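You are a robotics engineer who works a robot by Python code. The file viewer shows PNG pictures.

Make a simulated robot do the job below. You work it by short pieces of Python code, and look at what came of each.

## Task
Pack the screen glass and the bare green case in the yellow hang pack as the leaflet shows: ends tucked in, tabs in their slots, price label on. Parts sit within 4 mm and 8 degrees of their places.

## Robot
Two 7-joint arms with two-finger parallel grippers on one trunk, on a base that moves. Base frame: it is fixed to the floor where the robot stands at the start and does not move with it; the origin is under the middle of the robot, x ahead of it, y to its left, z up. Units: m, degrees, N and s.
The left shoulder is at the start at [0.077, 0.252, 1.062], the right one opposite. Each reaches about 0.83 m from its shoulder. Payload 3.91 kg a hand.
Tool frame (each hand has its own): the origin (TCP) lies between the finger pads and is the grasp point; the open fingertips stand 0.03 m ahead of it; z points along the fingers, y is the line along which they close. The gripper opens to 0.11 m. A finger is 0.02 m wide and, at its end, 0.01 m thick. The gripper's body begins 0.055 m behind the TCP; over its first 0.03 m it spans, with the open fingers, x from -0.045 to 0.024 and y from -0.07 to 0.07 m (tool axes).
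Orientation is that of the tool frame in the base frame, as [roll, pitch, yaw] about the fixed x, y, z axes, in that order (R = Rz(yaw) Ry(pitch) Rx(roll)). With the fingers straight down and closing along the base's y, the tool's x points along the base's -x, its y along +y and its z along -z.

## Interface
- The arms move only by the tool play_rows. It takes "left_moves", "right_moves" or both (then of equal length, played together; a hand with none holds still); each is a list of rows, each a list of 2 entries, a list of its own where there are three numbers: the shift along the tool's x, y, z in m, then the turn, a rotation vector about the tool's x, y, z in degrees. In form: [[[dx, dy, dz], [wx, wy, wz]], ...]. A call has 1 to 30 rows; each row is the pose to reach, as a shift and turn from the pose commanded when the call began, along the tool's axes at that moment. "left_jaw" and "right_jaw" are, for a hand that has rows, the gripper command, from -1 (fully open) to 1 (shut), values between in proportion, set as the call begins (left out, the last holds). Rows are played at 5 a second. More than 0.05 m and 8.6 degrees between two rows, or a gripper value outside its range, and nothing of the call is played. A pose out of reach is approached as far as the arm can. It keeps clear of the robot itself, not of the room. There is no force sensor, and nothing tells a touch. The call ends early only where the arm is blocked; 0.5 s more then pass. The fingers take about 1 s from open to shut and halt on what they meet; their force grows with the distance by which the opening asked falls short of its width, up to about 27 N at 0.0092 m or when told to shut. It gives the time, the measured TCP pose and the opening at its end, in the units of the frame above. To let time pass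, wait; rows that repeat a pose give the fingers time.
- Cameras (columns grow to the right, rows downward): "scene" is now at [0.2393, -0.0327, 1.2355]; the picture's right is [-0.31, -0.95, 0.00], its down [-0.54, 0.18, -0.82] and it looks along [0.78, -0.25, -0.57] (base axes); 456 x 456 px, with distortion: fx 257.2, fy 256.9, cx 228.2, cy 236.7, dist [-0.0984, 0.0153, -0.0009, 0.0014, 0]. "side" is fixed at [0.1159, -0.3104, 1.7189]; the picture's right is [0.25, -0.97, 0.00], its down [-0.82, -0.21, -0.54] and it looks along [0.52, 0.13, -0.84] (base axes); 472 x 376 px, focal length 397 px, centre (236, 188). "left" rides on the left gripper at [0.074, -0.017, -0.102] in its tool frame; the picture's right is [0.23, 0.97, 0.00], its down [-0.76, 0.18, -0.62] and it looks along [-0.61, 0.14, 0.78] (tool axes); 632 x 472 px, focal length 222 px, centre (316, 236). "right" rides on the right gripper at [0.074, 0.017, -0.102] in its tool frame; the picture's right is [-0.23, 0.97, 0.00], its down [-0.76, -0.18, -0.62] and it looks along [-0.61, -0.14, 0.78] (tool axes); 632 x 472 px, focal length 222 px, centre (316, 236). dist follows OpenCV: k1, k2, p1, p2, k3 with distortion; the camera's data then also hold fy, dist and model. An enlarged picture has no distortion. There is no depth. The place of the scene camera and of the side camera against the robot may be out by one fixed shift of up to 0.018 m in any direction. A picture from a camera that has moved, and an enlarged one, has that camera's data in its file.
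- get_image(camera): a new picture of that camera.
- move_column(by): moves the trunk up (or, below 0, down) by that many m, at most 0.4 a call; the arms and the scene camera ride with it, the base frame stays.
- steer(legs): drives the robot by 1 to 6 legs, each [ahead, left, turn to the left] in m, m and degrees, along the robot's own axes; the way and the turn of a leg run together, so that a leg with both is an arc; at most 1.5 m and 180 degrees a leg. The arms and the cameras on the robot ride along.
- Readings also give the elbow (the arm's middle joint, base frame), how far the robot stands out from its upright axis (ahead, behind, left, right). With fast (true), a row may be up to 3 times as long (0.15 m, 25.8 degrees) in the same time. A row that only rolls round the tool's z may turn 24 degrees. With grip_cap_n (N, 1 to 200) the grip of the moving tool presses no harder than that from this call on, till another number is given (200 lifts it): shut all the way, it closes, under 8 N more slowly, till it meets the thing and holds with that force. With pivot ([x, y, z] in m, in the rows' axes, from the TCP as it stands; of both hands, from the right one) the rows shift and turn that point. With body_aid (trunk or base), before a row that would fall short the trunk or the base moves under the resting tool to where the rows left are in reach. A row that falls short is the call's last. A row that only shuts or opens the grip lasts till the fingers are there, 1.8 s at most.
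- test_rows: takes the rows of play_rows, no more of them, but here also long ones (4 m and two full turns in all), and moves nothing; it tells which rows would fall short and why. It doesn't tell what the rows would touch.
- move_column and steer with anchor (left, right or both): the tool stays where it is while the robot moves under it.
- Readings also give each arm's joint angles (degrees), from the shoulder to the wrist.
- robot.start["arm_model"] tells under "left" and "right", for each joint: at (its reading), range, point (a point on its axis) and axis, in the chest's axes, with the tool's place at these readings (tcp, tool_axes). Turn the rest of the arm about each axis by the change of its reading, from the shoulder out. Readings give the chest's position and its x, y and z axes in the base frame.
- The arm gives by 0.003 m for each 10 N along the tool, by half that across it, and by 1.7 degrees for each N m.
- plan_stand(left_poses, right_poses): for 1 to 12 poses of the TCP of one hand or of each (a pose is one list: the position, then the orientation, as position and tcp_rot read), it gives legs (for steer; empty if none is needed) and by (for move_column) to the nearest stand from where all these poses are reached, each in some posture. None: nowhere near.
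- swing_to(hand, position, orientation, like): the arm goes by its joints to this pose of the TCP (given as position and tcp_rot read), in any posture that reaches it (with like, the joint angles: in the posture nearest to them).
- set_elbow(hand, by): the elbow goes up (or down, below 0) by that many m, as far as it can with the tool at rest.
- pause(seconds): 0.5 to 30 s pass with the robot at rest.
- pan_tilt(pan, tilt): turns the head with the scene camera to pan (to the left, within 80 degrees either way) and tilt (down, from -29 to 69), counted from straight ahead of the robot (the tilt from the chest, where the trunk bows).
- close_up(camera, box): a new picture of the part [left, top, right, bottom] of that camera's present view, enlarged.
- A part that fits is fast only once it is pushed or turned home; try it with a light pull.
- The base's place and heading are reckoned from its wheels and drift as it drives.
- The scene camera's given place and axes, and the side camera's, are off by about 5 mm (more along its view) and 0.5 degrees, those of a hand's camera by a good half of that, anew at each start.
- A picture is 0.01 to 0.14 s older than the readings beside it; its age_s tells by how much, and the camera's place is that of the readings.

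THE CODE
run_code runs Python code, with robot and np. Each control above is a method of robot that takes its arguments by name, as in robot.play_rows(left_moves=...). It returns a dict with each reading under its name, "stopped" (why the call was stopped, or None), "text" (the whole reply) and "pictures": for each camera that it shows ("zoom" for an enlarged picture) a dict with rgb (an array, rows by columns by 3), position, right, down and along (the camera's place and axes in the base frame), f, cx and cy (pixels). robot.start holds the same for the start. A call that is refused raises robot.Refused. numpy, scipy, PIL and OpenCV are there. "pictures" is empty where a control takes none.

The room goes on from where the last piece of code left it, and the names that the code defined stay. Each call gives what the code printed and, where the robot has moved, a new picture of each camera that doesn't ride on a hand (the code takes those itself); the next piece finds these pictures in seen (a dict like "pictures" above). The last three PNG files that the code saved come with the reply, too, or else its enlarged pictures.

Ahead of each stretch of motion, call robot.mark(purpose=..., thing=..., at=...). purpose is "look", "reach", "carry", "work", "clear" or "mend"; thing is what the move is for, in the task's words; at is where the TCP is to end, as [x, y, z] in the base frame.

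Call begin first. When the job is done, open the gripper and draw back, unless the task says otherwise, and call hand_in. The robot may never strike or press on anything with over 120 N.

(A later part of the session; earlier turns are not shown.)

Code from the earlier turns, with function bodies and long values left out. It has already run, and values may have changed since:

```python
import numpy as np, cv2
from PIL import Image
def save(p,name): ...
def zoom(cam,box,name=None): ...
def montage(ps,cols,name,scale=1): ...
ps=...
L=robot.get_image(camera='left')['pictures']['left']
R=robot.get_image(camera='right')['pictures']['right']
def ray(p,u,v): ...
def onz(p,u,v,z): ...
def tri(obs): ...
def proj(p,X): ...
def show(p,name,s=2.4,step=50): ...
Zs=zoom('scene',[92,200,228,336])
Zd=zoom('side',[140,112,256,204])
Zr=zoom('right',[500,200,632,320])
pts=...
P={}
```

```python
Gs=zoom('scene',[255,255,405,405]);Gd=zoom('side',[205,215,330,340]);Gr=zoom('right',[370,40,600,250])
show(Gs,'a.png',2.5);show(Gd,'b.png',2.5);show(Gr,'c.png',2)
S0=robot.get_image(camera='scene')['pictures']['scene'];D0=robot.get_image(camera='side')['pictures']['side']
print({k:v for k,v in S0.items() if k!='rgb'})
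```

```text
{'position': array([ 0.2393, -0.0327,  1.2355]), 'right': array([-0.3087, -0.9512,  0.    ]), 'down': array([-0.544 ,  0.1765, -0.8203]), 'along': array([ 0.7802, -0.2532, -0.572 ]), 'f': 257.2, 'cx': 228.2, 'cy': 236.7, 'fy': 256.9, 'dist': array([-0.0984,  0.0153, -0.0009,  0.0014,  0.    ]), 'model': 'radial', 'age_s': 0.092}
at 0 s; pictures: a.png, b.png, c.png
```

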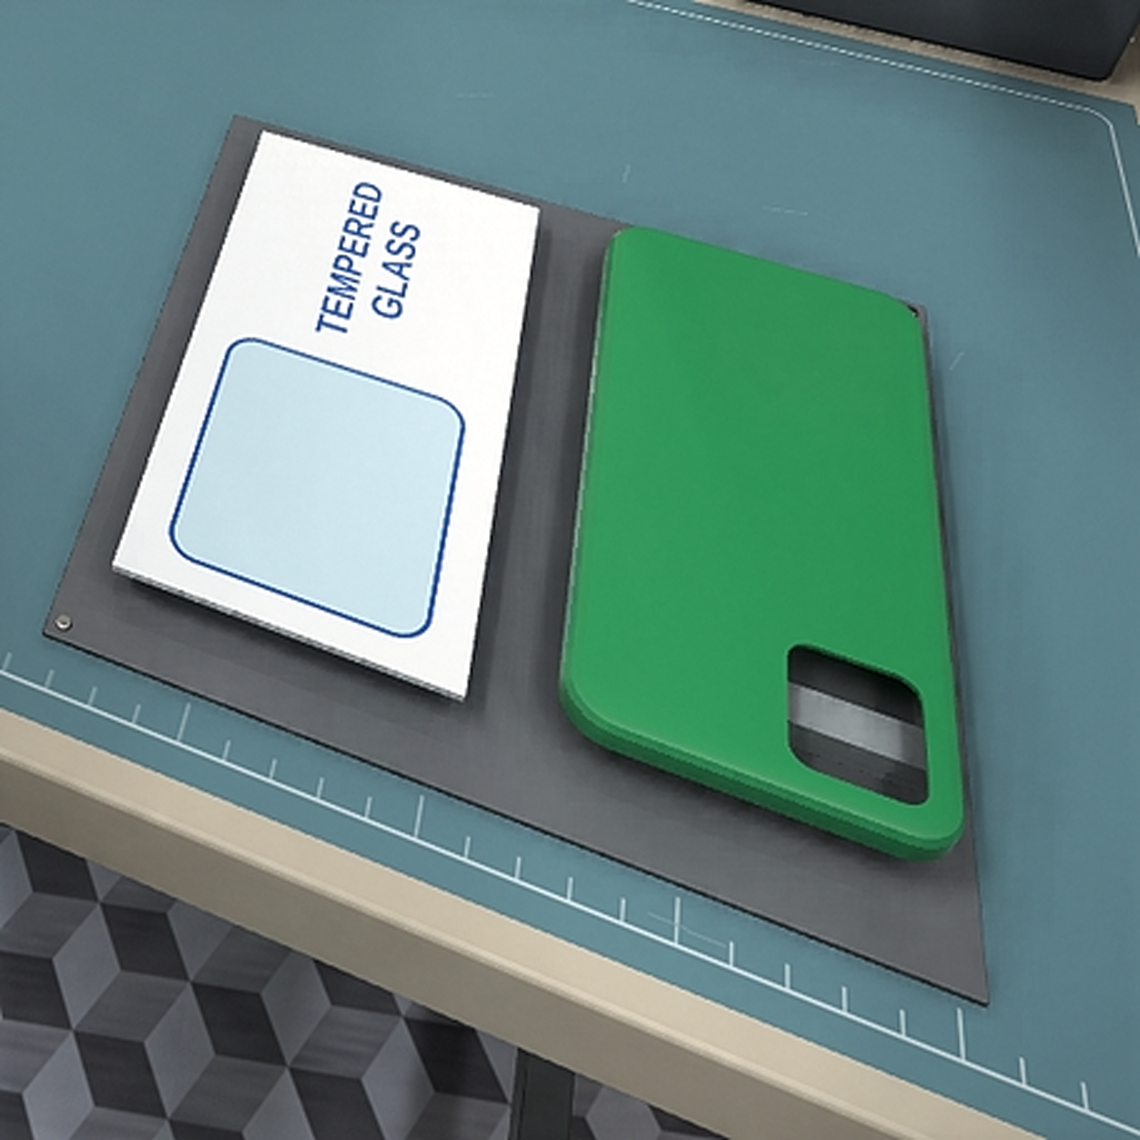

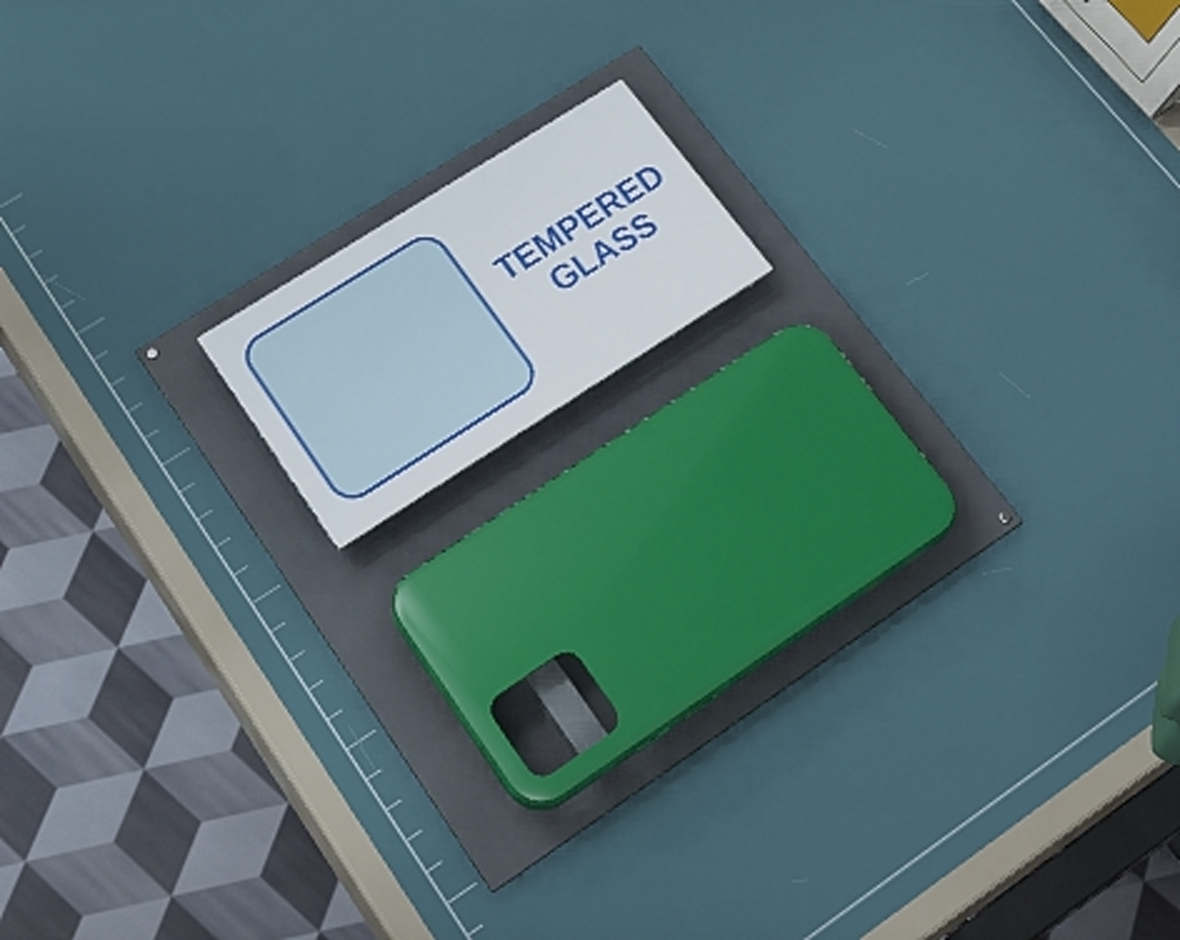

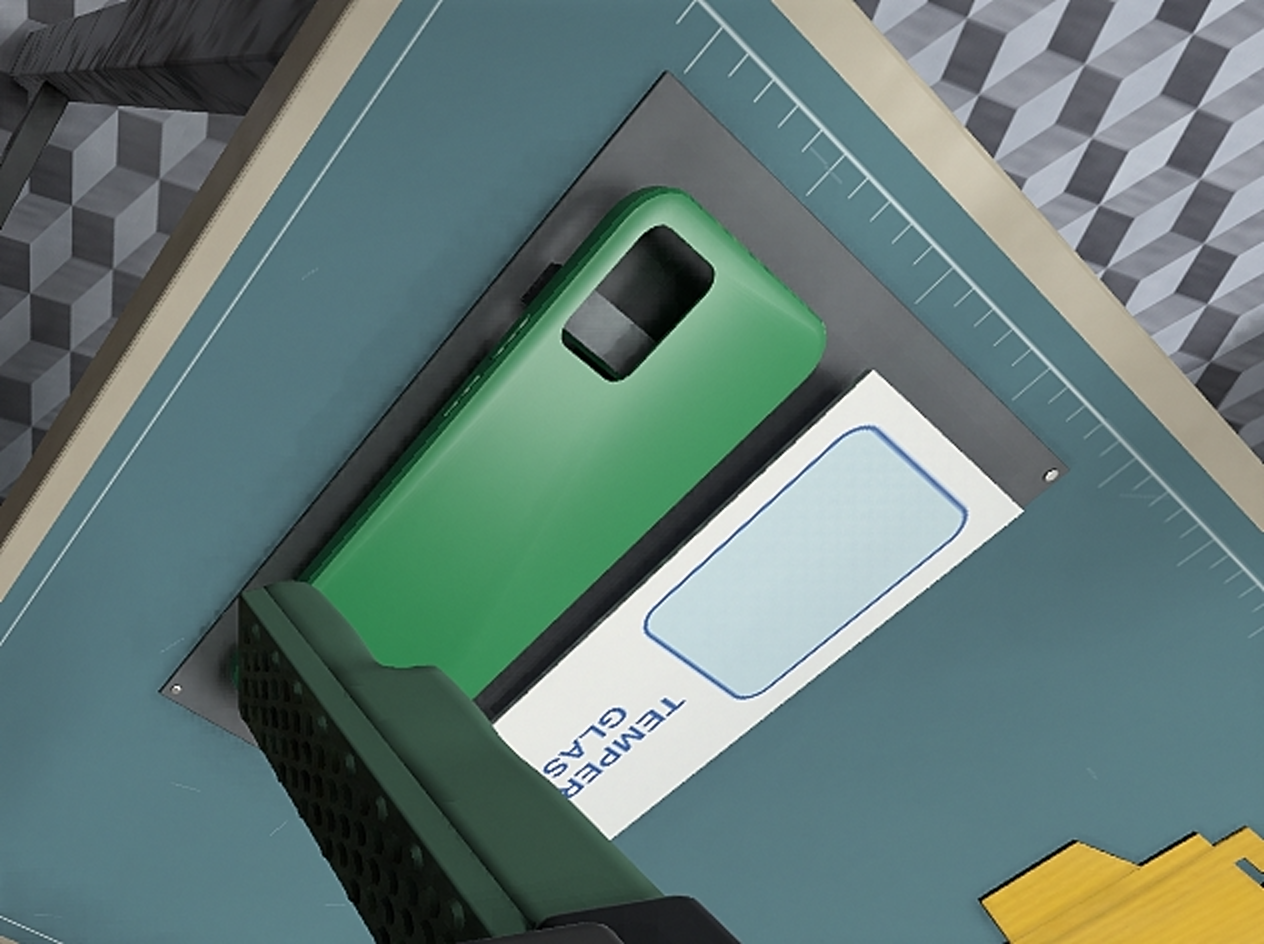

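```python
from scipy.optimize import least_squares
from scipy.spatial.transform import Rotation as Rot
pts2={
'pl_FL':((42,633),(136,353),(1071,469)),
'pl_FR':((989,1003),(493,890),(667,73)),
'pl_BL':((234,114),(640,45),None),
'pl_BR':((922,305),(1023,522),(160,692)),
'scr_FL':((63,622),(152,353),(1051,475)),
'scr_BR':(None,(1004,517),(177,689)),
'gl_FL':((112,565),(197,339),(1024,512)),
'gl_FR':((465,696),(340,547),(875,371)),
'gl_BL':((263,131),(621,80),None),
'gl_BR':((539,208),(773,268),None),
}
OBS=[]  # (name, camkey, pic, u, v)
for k,(a,b,c) in pts.items():
    if k=='fw_L': continue
    for ck,p,q,s in (('scene',Zs,a,2.5),('side',Zd,b,2.5),('right',Zr,c,2)):
        if q: OBS.append((k,ck,p,q[0]/s,q[1]/s))
for k,(a,b,c) in pts2.items():
    for ck,p,q,s in (('scene',Gs,a,2.5),('side',Gd,b,2.5),('right',Gr,c,2)):
        if q: OBS.append((k,ck,p,q[0]/s,q[1]/s))
def corr(p,c):
    # c: shift (cam axes r,d,a), rotvec (cam axes)
    B=np.stack([p['right'],p['down'],p['along']],1)
    q=dict(p);q['position']=np.array(p['position'])+B@c[:3]
    B2=B@Rot.from_rotvec(c[3:6]).as_matrix()
    q['right'],q['down'],q['along']=B2[:,0],B2[:,1],B2[:,2]
    return q
names=sorted(set(o[0] for o in OBS));cams=['scene','side','right']
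X0={n:tri([(o[2],o[3],o[4]) for o in OBS if o[0]==n])[0] for n in names}
sig={'scene':[.009,.009,.011]+[np.radians(.4)]*3,'side':[.009,.009,.011]+[np.radians(.4)]*3,'right':[.002,.002,.003]+[np.radians(.25)]*3}
def res(x):
    C={c:x[6*i:6*i+6] for i,c in enumerate(cams)};zp=x[18];zg=x[19];zl=x[20]
    X={n:x[21+3*i:24+3*i] for i,n in enumerate(names)}
    r=[]
    for n,ck,p,u,v in OBS: r+=list((proj(corr(p,C[ck]),X[n])-[u,v])/0.5)
    for c in cams: r+=list(C[c]/sig[c])
    for n in names:
        if n in pts: r.append((X[n][2]-zp)/0.0004)
        elif n.startswith('gl'): r.append((X[n][2]-zg)/0.0002)
        elif n.startswith('pl'): r.append((X[n][2]-zl)/0.0002)
    return np.array(r)
x0=np.concatenate([np.zeros(18),[.853,.86,.853]]+[X0[n] for n in names])
s=least_squares(res,x0,loss='soft_l1');x=s.x
CC={c:x[6*i:6*i+6] for i,c in enumerate(cams)}
print(s.cost,x[18:21]);
cov=np.linalg.inv(s.jac.T@s.jac);print(np.sqrt(np.diag(cov))[:24])
for c in cams: print(c,CC[c][:3],np.degrees(CC[c][3:]))
X={n:x[21+3*i:24+3*i] for i,n in enumerate(names)}
d=X['base_FR']-X['base_FL'];d[2]=0;U=d/np.linalg.norm(d);V=np.array([-U[1],U[0],0]);print(U,V,np.degrees(np.arctan2(V[1],V[0])))
for n in names: print(n,X[n],np.round([(X[n]-X['base_FL'])@U*1000,(X[n]-X['base_FL'])@V*1000],1))
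```

```text
24.938386827671312 [0.8536 0.8645 0.8534]
[0.006  0.0027 0.0037 0.002  0.0037 0.0024 0.0041 0.0043 0.0076 0.0039
 0.0035 0.0033 0.002  0.0019 0.003  0.0021 0.0025 0.003  0.0056 0.0055
 0.0056 0.0078 0.0086 0.0057]
scene [0.0003 0.0051 0.005 ] [0.2375 0.2383 0.1242]
side [ 0.0007 -0.0049  0.0017] [ 0.0324 -0.0884  0.044 ]
right [-0.     -0.     -0.0006] [ 0.1944  0.0779 -0.0688]
[-0.6726 -0.74    0.    ] [ 0.74   -0.6726  0.    ] -42.26633472078486
base_FL [0.7281 0.1015 0.8535] [0. 0.]
base_FR [ 0.6148 -0.0233  0.8535] [168.5   0. ]
base_Ln [0.7359 0.0943 0.8537] [ 0.1 10.5]
base_Rn [ 0.622  -0.0305  0.8534] [169.1  10.2]
flapL_B [0.8133 0.0917 0.8535] [-50.   69.5]
flapL_F [0.7879 0.1146 0.8536] [-49.9  35.4]
flapLroot_B [0.7938 0.0612 0.8535] [-14.3  75.7]
flapLroot_F [0.7592 0.0925 0.8537] [-14.3  29. ]
flapR_B [ 0.6326 -0.1072  0.8534] [218.7  69.6]
flapR_F [ 0.6073 -0.0844  0.8536] [218.9  35.6]
flapRroot_B [ 0.6612 -0.0852  0.8536] [183.2  76. ]
flapRroot_F [ 0.6268 -0.0537  0.8536] [183.   29.3]
fw_R [ 0.7744 -0.168   0.8537] [168.3 215.5]
fw_Rroot [ 0.7636 -0.1587  0.8536] [168.7 201.2]
gl_BL [ 0.5696 -0.2834  0.8645] [391.5 141.5]
gl_BR [ 0.5169 -0.342   0.8645] [470.3 141.9]
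gl_FL [ 0.4514 -0.1756  0.8644] [391.2 -18.5]
gl_FR [ 0.3985 -0.234   0.8645] [470.  -18.4]
hang_B [ 0.7385 -0.1847  0.8536] [204.8 200.2]
hang_F [ 0.6747 -0.1261  0.8536] [204.4 113.5]
pl_BL [ 0.5894 -0.2865  0.8534] [380.4 158.3]
pl_BR [ 0.4602 -0.4286  0.8534] [572.5 158.2]
pl_FL [ 0.4466 -0.1565  0.8535] [380.3 -34.8]
pl_FR [ 0.3177 -0.2991  0.8534] [572.5 -34.3]
scr_BR [ 0.4598 -0.423   0.8538] [568.6 154.1]
scr_FL [ 0.4472 -0.162   0.8541] [383.9 -30.7]
slot1a [0.7231 0.085  0.8537] [15.6  7.3]
slot1b [0.708  0.0637 0.8537] [41.5 10.6]
slot3a [0.6484 0.0029 0.8536] [126.6   7.3]
slot3b [ 0.6331 -0.0185  0.8538] [152.7  10.4]
spine_L0 [0.7978 0.038  0.8535] [ 0.1 94.3]
spine_R0 [ 0.6849 -0.0879  0.8538] [169.2  95.4]
spine_R1 [ 0.6975 -0.0982  0.8535] [168.4 111.6]
wallL_B [0.8071 0.0482 0.8534] [-13.7  94.3]
wallL_F [0.745  0.1042 0.8536] [-13.3  10.7]
wallR_B [ 0.6753 -0.0968  0.8535] [182.3  94.2]
wallR_F [ 0.6136 -0.0407  0.8535] [182.2  10.9]
win_BL [ 0.8335 -0.0515  0.8535] [ 42.4 180.9]
win_BR [ 0.789  -0.1001  0.8538] [108.2 180.6]
win_FL [ 0.7977 -0.0191  0.8537] [ 42.4 132.6]
win_FR [ 0.753  -0.0681  0.8541] [108.8 132.4]
at 0 s; pictures: none, as the robot has not moved
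```

```python
ps=[zoom('scene',[150,250,226,326]),zoom('scene',[92,215,168,291]),zoom('scene',[155,205,231,281]),zoom('right',[535,215,632,290])]
montage(ps[:2],2,'a.png',1.6);montage(ps[2:],2,'b.png',1.4)
ps=[zoom('side',[170,150,250,214]),zoom('side',[140,105,220,169])]
montage(ps,2,'c.png',1.6)
```

```text
at 0 s; pictures: a.png, b.png, c.png
```

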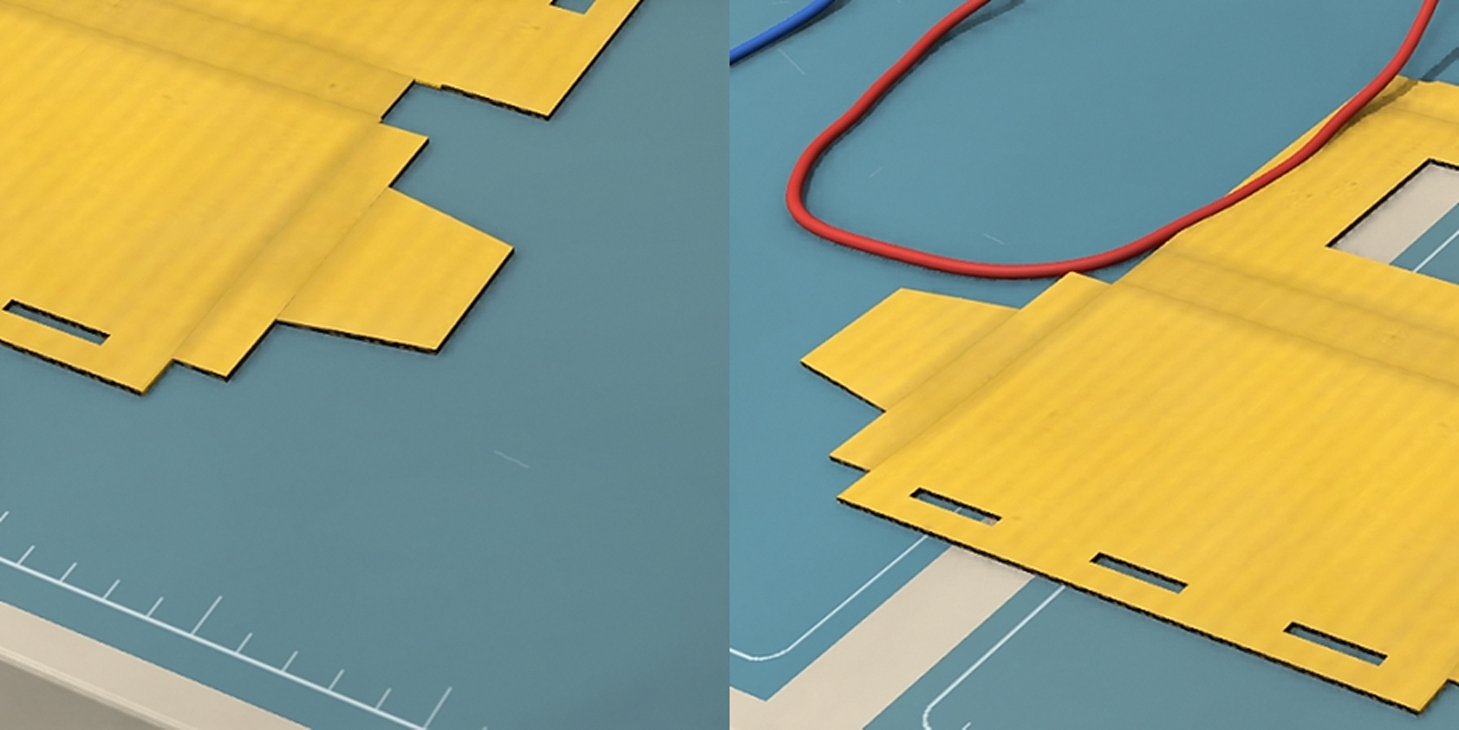

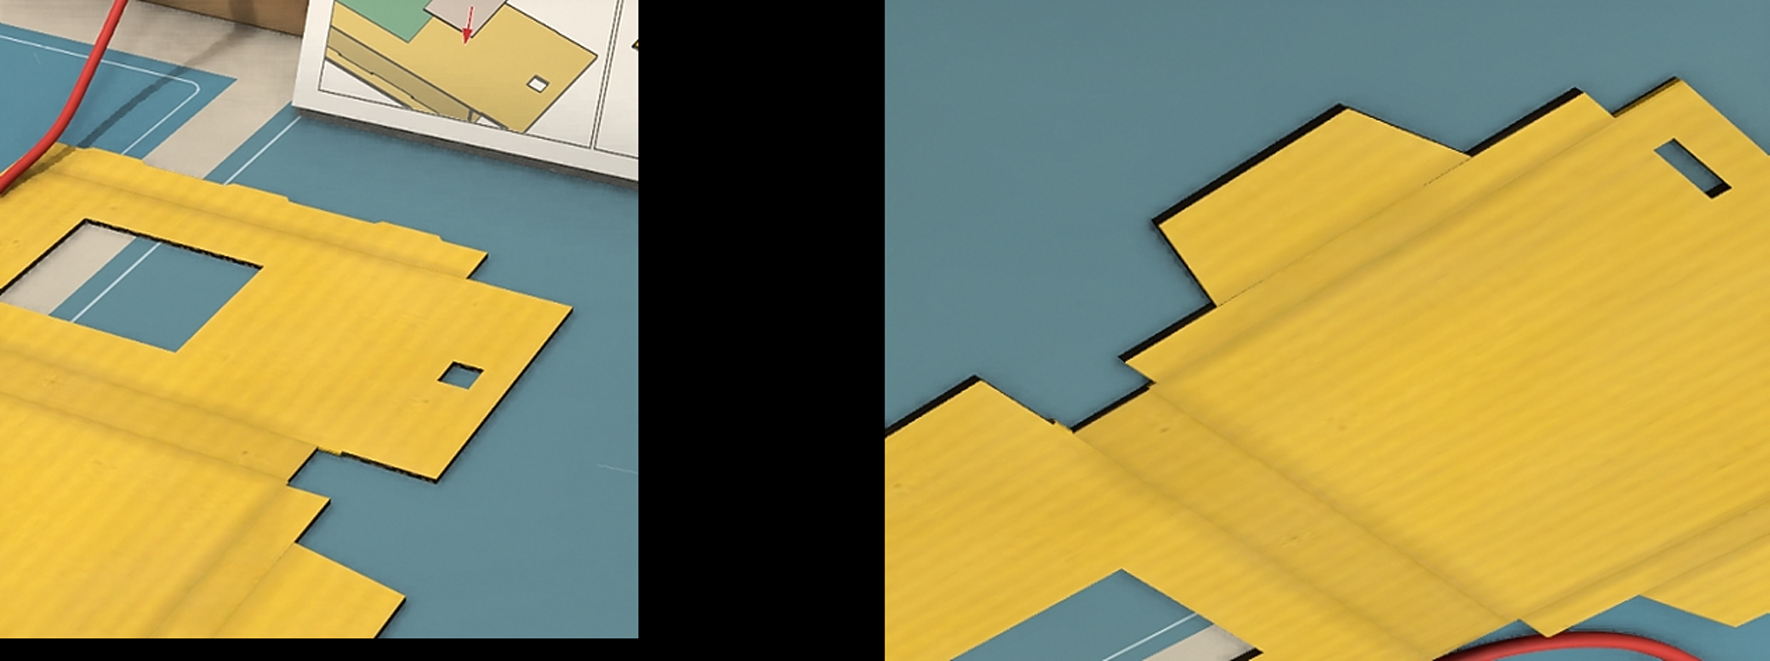

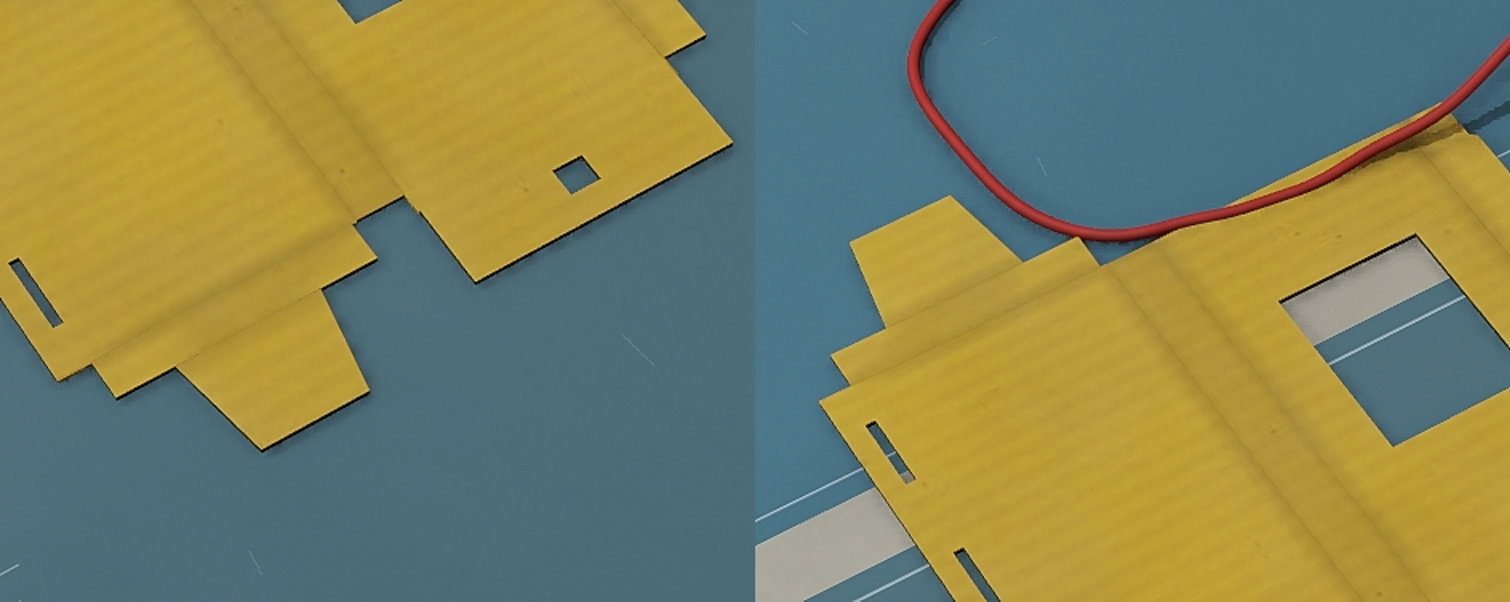

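```python
ps=[zoom('right',[170,190,290,300]),zoom('right',[380,155,500,265]),zoom('left',[140,150,260,260]),zoom('left',[375,190,495,300])]
montage(ps,2,'a.png',1.2)
ps=[zoom('scene',[0,290,76,366]),zoom('side',[325,265,405,329])]
montage(ps,2,'b.png',1.6)
ps=[zoom('side',[0,0,236,188]),zoom('side',[0,188,236,376]),zoom('side',[236,188,472,376]),zoom('scene',[228,228,456,456])]
montage(ps,2,'c.png',1.3)
```

```text
at 0 s; pictures: a.png, b.png, c.png
```

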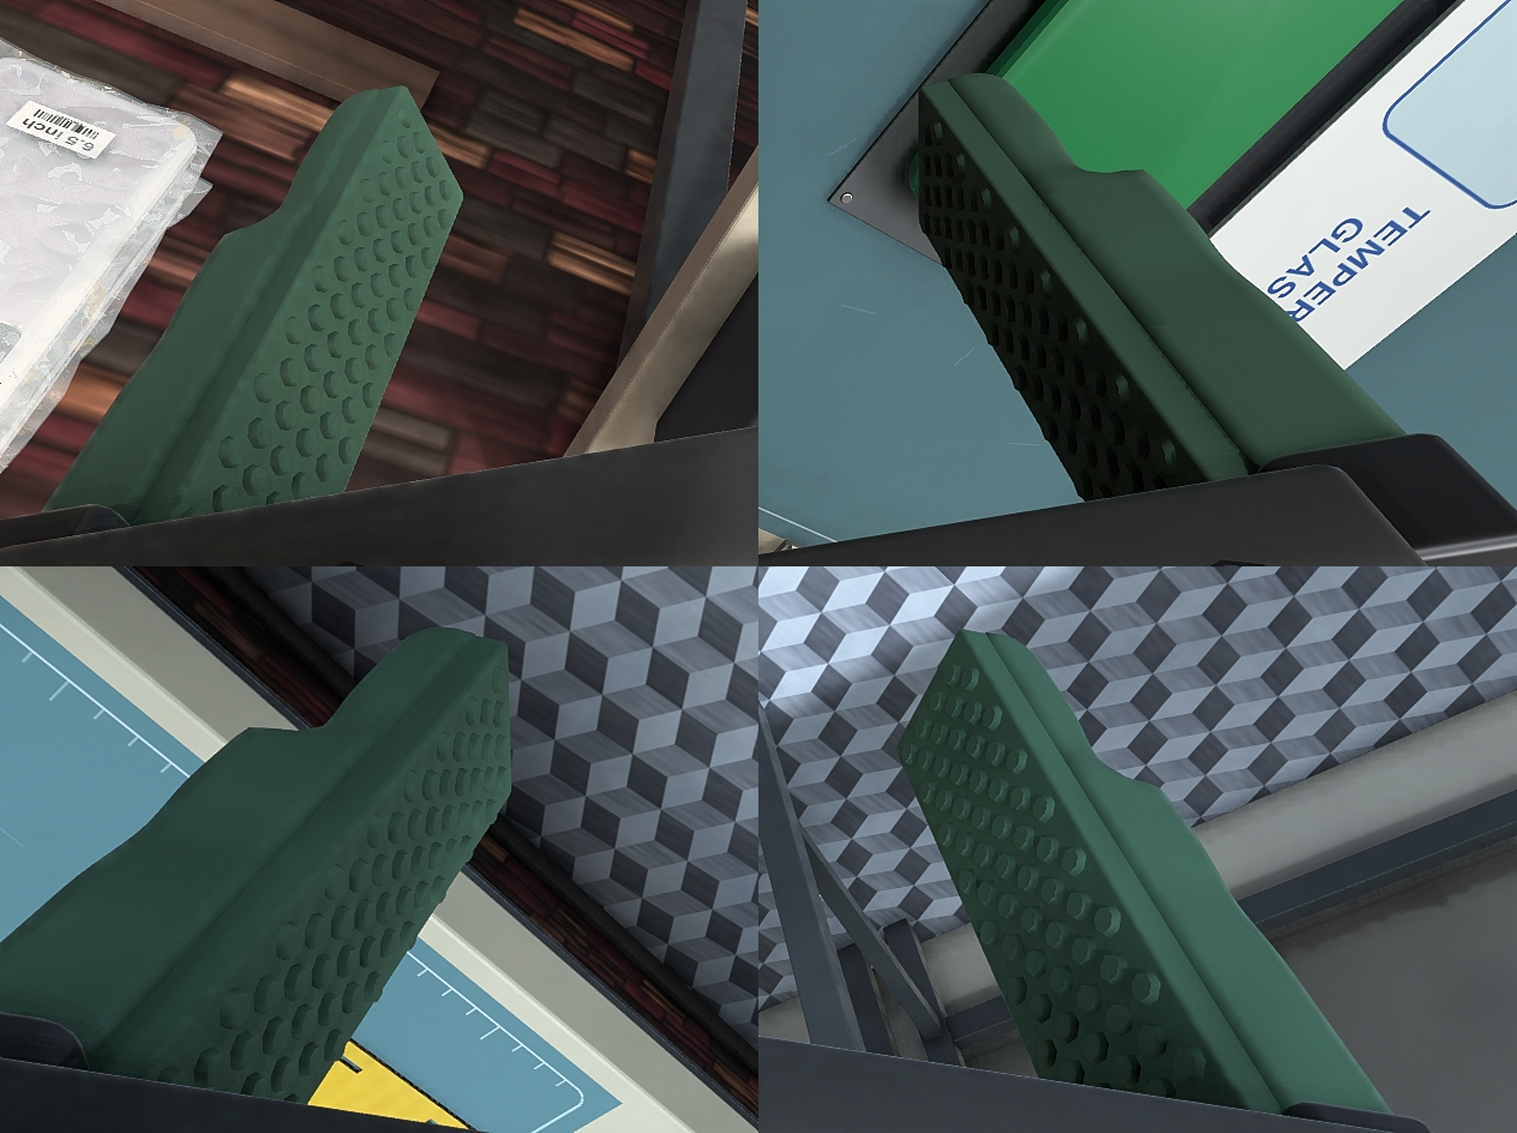

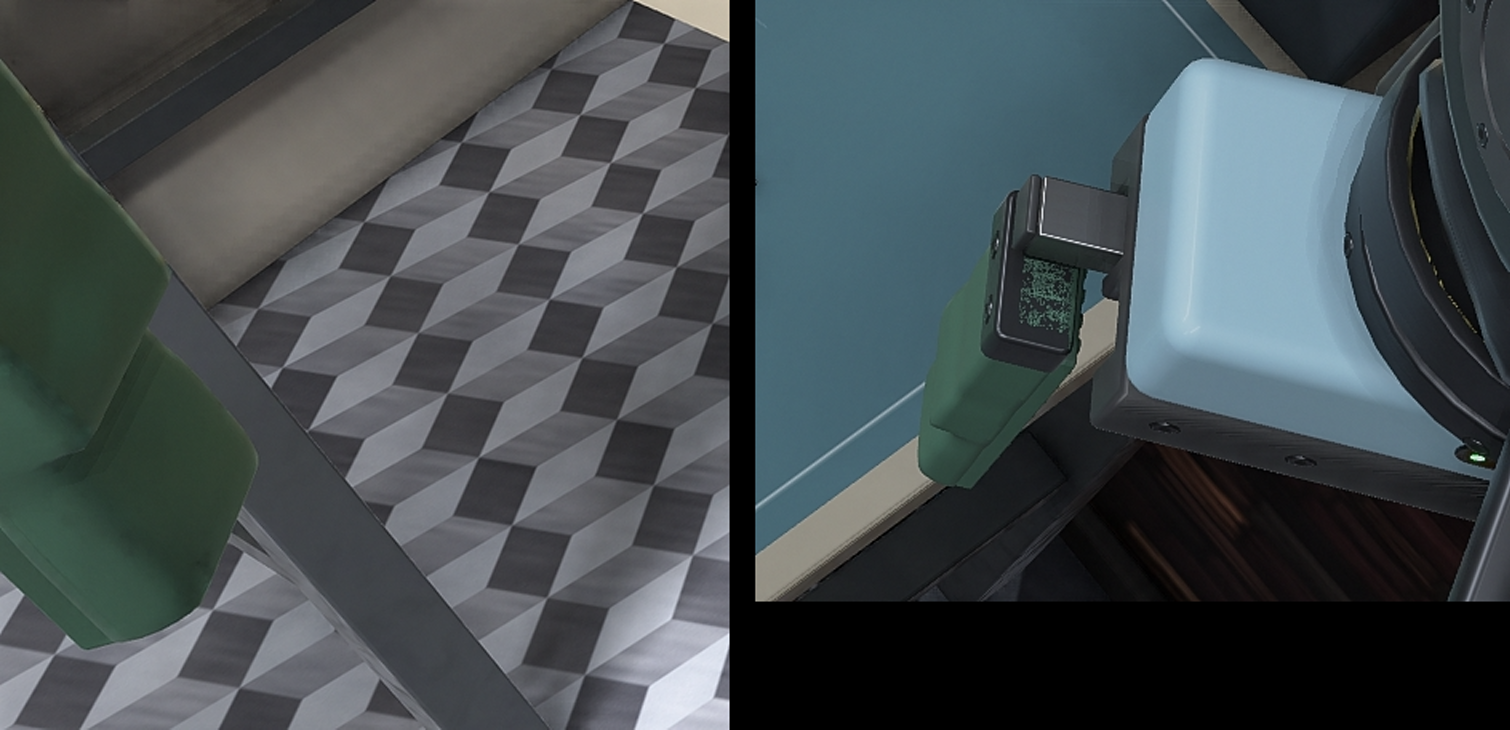

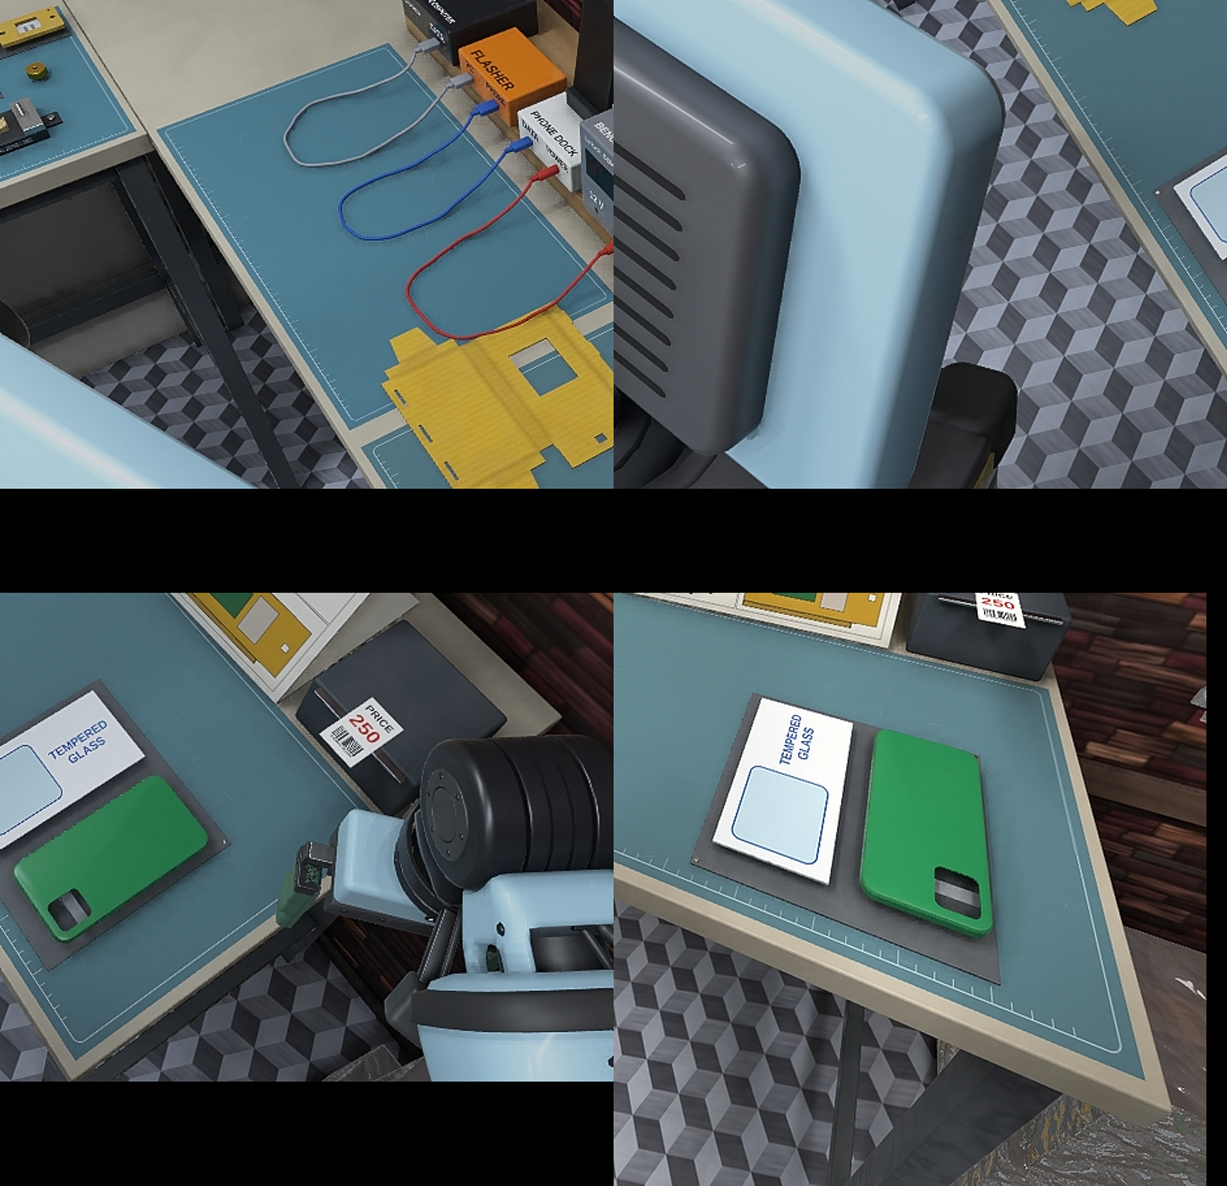

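```python
O0=X['base_FL'].copy();U0=U.copy();V0=V.copy()
def uv(x): 
    d=np.asarray(x)-O0; return np.round(np.array([d@U0,d@V0,d[2]])*1000,1)
Sc=corr(S0,CC['scene']);Dc=corr(D0,CC['side'])
def und(p,u,v):
    K=np.array([[p['f'],0,p['cx']],[0,p.get('fy',p['f']),p['cy']],[0,0,1]])
    if 'dist' not in p: return u,v
    q=cv2.undistortPoints(np.array([[[u,v]]],float),K,p['dist'])[0,0]
    return p['cx']+q[0]*p['f'],p['cy']+q[1]*p['f']
print('robot origin',uv([0,0,0]))
for nm,q in dict(corner=(262,375),edge1=(136,167),edge2=(60,52),backR=(448,238),leafL=(237,123),leafR=(343,230)).items():
    print(nm,uv(onz(Dc,*q,0.852)))
for nm,q in dict(corner=(447,431),edge1=(0,253),leafL=(189,218),leafR=(346,254)).items():
    print(nm,uv(onz(Sc,*und(Sc,*q),0.852)))
Ls=zoom('scene',[345,190,430,275]);Ld=zoom('side',[345,195,445,275]);show(Ls,'a.png',2.5);show(Ld,'b.png',2.5)
Fs=zoom('scene',[140,95,390,345]);Fd=zoom('side',[150,0,450,240]);montage([Fs,Fd],2,'c.png',2)
```

```text
robot origin [ 564.8 -470.6 -853.5]
corner [645.5 -67.7  -1.5]
edge1 [ 42.5 -53.3  -1.5]
edge2 [-526.5  -57.5   -1.5]
backR [647.8 479.2  -1.5]
leafL [ 61.9 260.1  -1.5]
leafR [492.4 283.6  -1.5]
corner [648.  -64.9  -1.5]
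edge1 [-294.2  -77.4   -1.5]
leafL [ 64.4 267.9  -1.5]
leafR [493.  275.3  -1.5]
at 0 s; pictures: a.png, b.png, c.png
```

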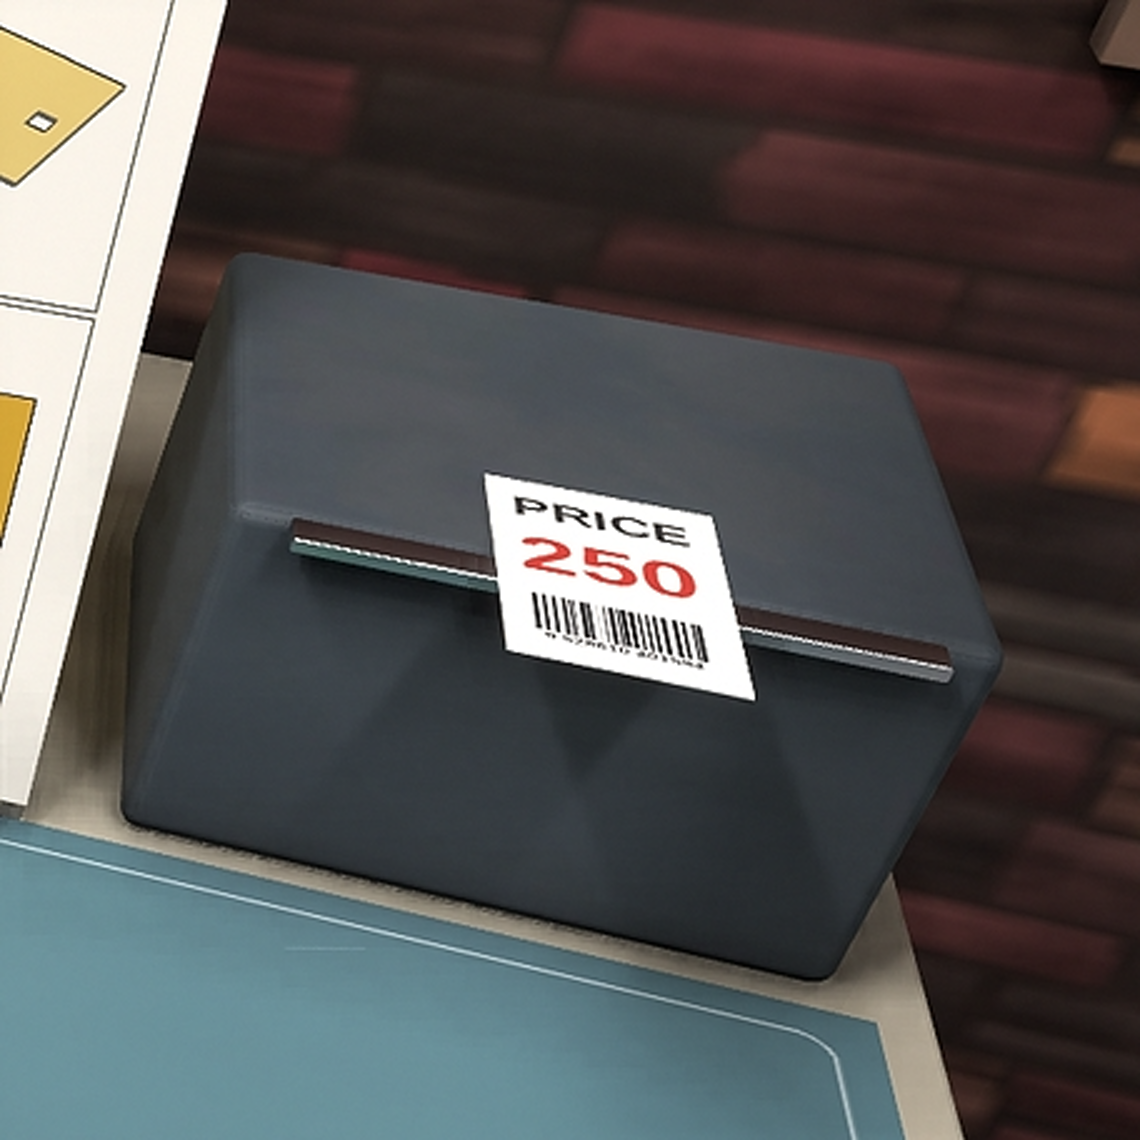

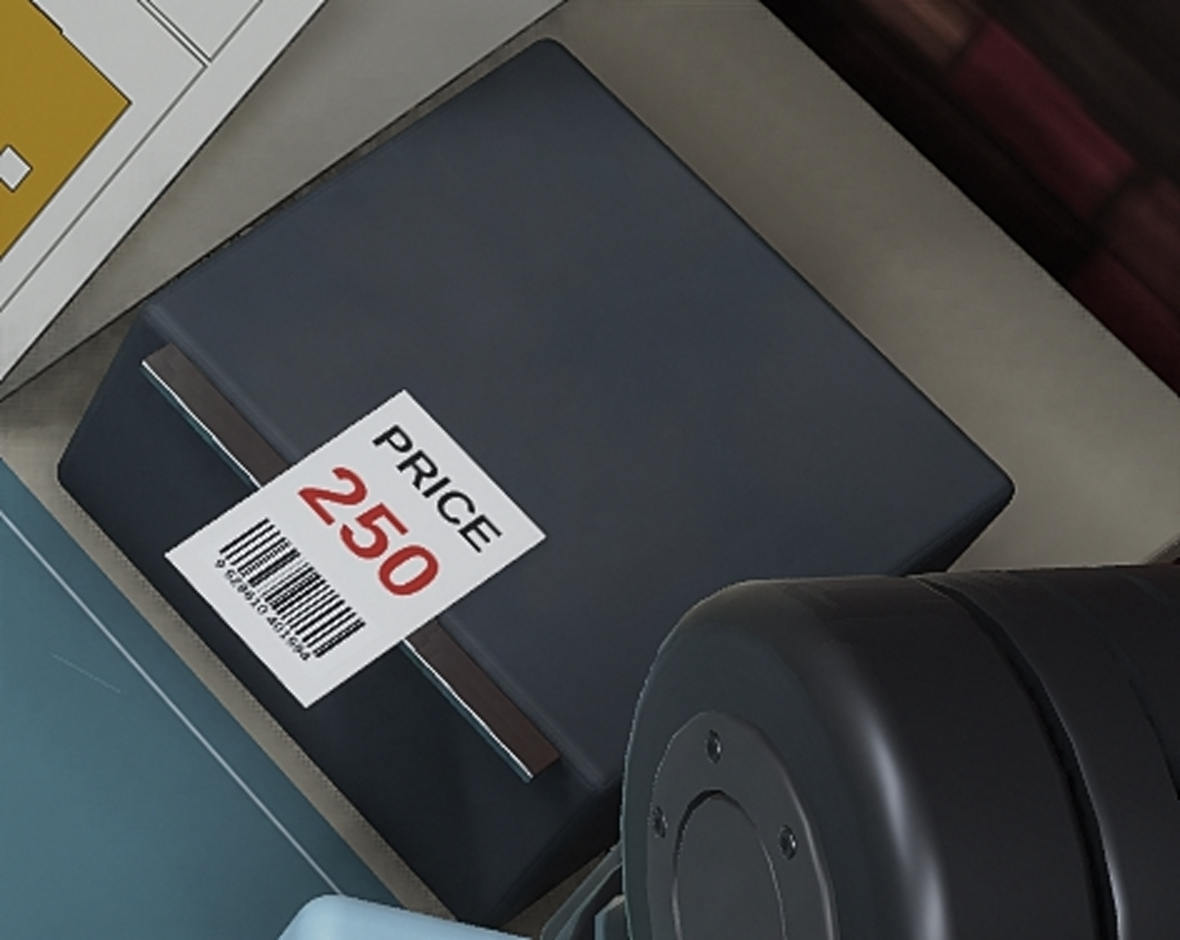

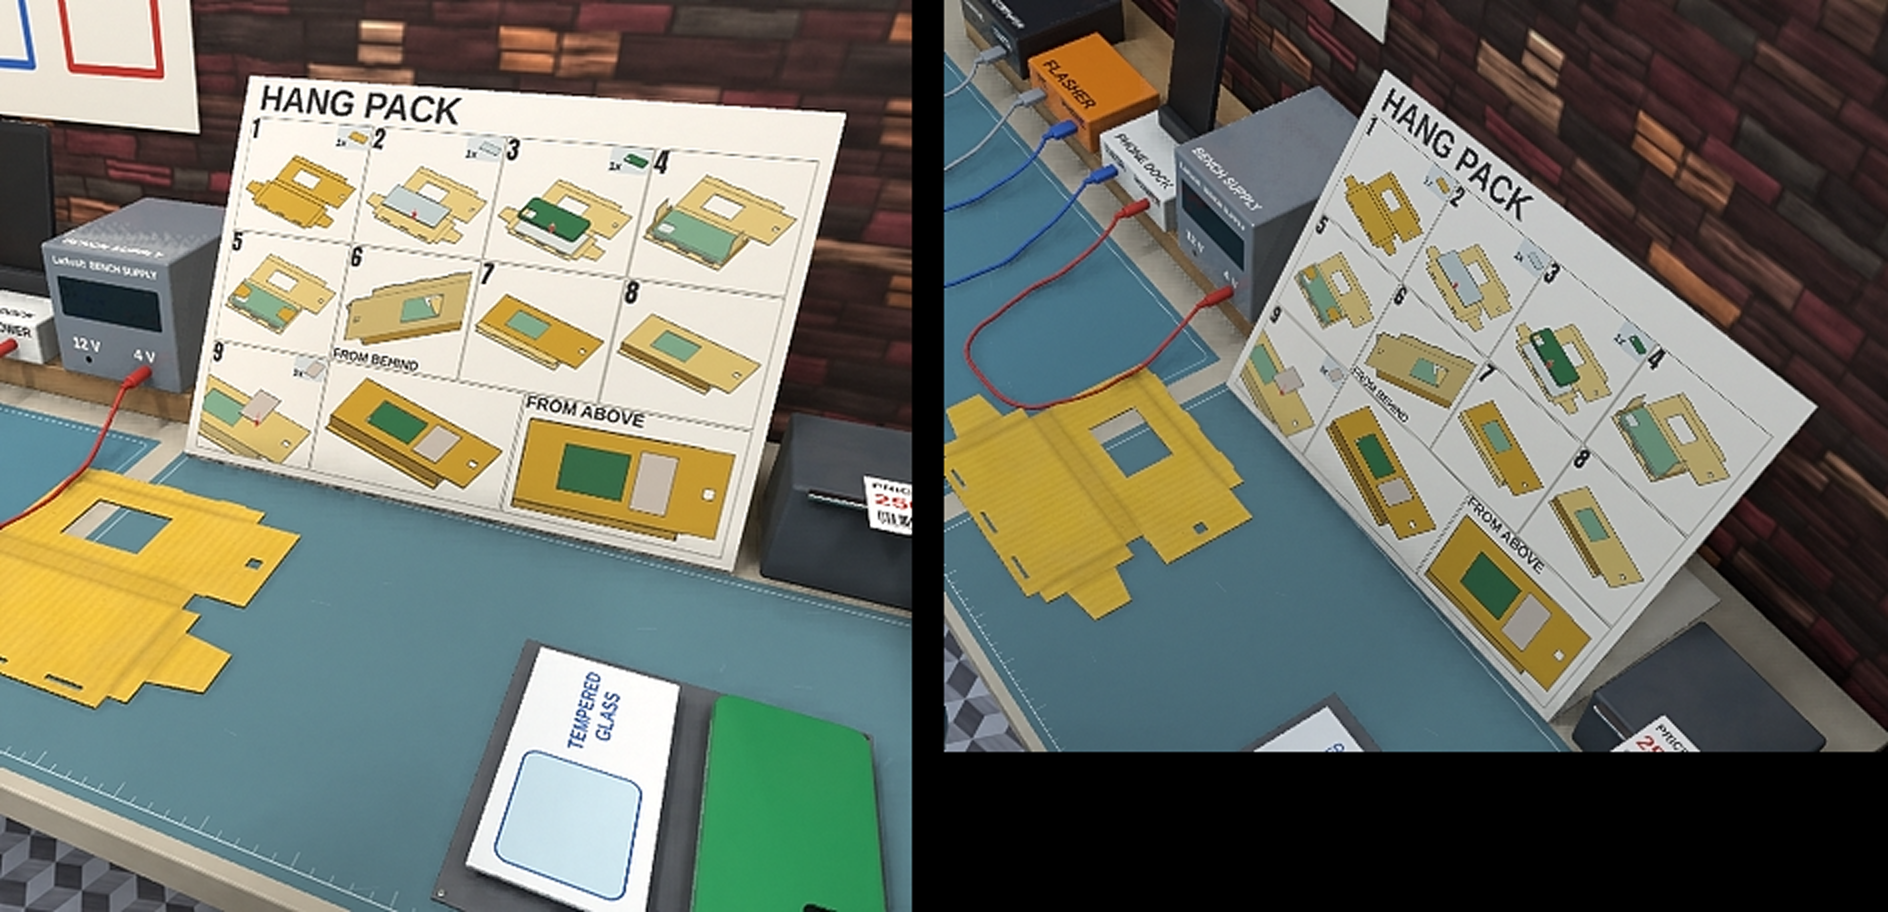

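```python
Lsc=corr(Ls,CC['scene']);Ldc=corr(Ld,CC['side'])
for k,(a,b) in dict(lBL=((484,473),(405,389)),lBR=((711,515),(546,536)),lFL=((505,650),(164,555)),lFR=((755,700),(308,708)),lipL=((291,541),(141,361)),lipR=((951,669),(531,777)),boxBL=((233,254),(549,38)),boxBR=((903,368),(1015,489))).items():
    x_,e=tri([(Lsc,a[0]/2.5,a[1]/2.5),(Ldc,b[0]/2.5,b[1]/2.5)]);X[k]=x_;print(k,x_,uv(x_),e)
Fsc=corr(Fs,CC['scene']);Fdc=corr(Fd,CC['side'])
for k,(a,b) in dict(leafTL=((250,75),(1386,70)),leafTR=((846,113),(1817,407)),leafBL=((184,451),(1226,384)),leafBR=((734,569),(1550,719)),plug=((147,371),(1231,290)),supTR=((166,260),(1250,230))).items():
    x_,e=tri([(Fsc,a[0]/2,a[1]/2),(Fdc,(b[0]-944)/2,b[1]/2)]);X[k]=x_;print(k,x_,uv(x_),e)
# rectify leaflet
ex=X['leafBR']-X['leafBL'];ex/=np.linalg.norm(ex);ey=X['leafTL']-X['leafBL'];ey-=ex*(ey@ex);ey/=np.linalg.norm(ey)
def rect(p,o,ex,ey,x0,x1,y0,y1,res):
    xs=np.arange(x0,x1,res)+res/2;ys=np.arange(y1,y0,-res)-res/2
    G=o+xs[None,:,None]*ex+ys[:,None,None]*ey
    q=proj(p,G).astype(np.float32)-0.5
    return cv2.remap(p['rgb'],q[...,0],q[...,1],cv2.INTER_CUBIC)
pA=corr(zoom('scene',[279,185,355,261]),CC['scene']);pB=corr(zoom('side',[295,155,375,219]),CC['side'])
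montage([rect(pA,X['leafBL'],ex,ey,.26,.43,0,.11,.00015),rect(pB,X['leafBL'],ex,ey,.26,.43,0,.11,.00015)],1,'a.png')
pC=corr(zoom('scene',[200,115,276,191]),CC['scene']);pD=corr(zoom('scene',[272,120,372,220]),CC['scene'])
montage([rect(pC,X['leafBL'],ex,ey,.0,.22,.08,.26,.00016)],1,'b.png')
montage([rect(pD,X['leafBL'],ex,ey,.21,.43,.08,.26,.00016)],1,'c.png')
```

```text
lBL [ 0.5879 -0.5185  0.929 ] [553.1 313.2  75.5] [0.0002, 0.0002]
lBR [ 0.5632 -0.5454  0.9294] [589.7 313.   75.9] [0.0002, 0.0002]
lFL [ 0.5424 -0.4773  0.9285] [553.2 251.8  75. ] [0.0002, 0.0002]
lFR [ 0.5181 -0.5052  0.9285] [590.2 252.6  75. ] [0.0002, 0.0002]
lipL [ 0.5827 -0.47    0.9272] [520.7 276.7  73.7] [0.0003, 0.0003]
lipR [ 0.5149 -0.5452  0.928 ] [622.  277.1  74.4] [0.0001, 0.0001]
boxBL [ 0.6762 -0.5425  0.9261] [511.5 394.7  72.6] [0.0001, 0.0001]
boxBR [ 0.5952 -0.6306  0.9275] [631.2 394.   73.9] [0.0005, 0.0005]
leafTL [ 0.9936 -0.2252  1.1208] [ 63.2 416.2 267.3] [0.0001, 0.0001]
leafTR [ 0.7178 -0.5488  1.1215] [488.2 429.7 268. ] [0.0003, 0.0003]
leafBL [ 0.8769 -0.1266  0.8584] [ 68.7 263.5   4.9] [0.0003, 0.0003]
leafBR [ 0.6032 -0.4522  0.8588] [493.7 279.9   5.3] [0.001, 0.001]
plug [ 0.9547 -0.1123  0.8987] [  5.8 311.4  45.2] [0.0003, 0.0003]
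supTR [ 0.9223 -0.1347  1.0034] [ 44.2 302.5 149.9] [0.0012, 0.0012]
at 0 s; pictures: a.png, b.png, c.png
```

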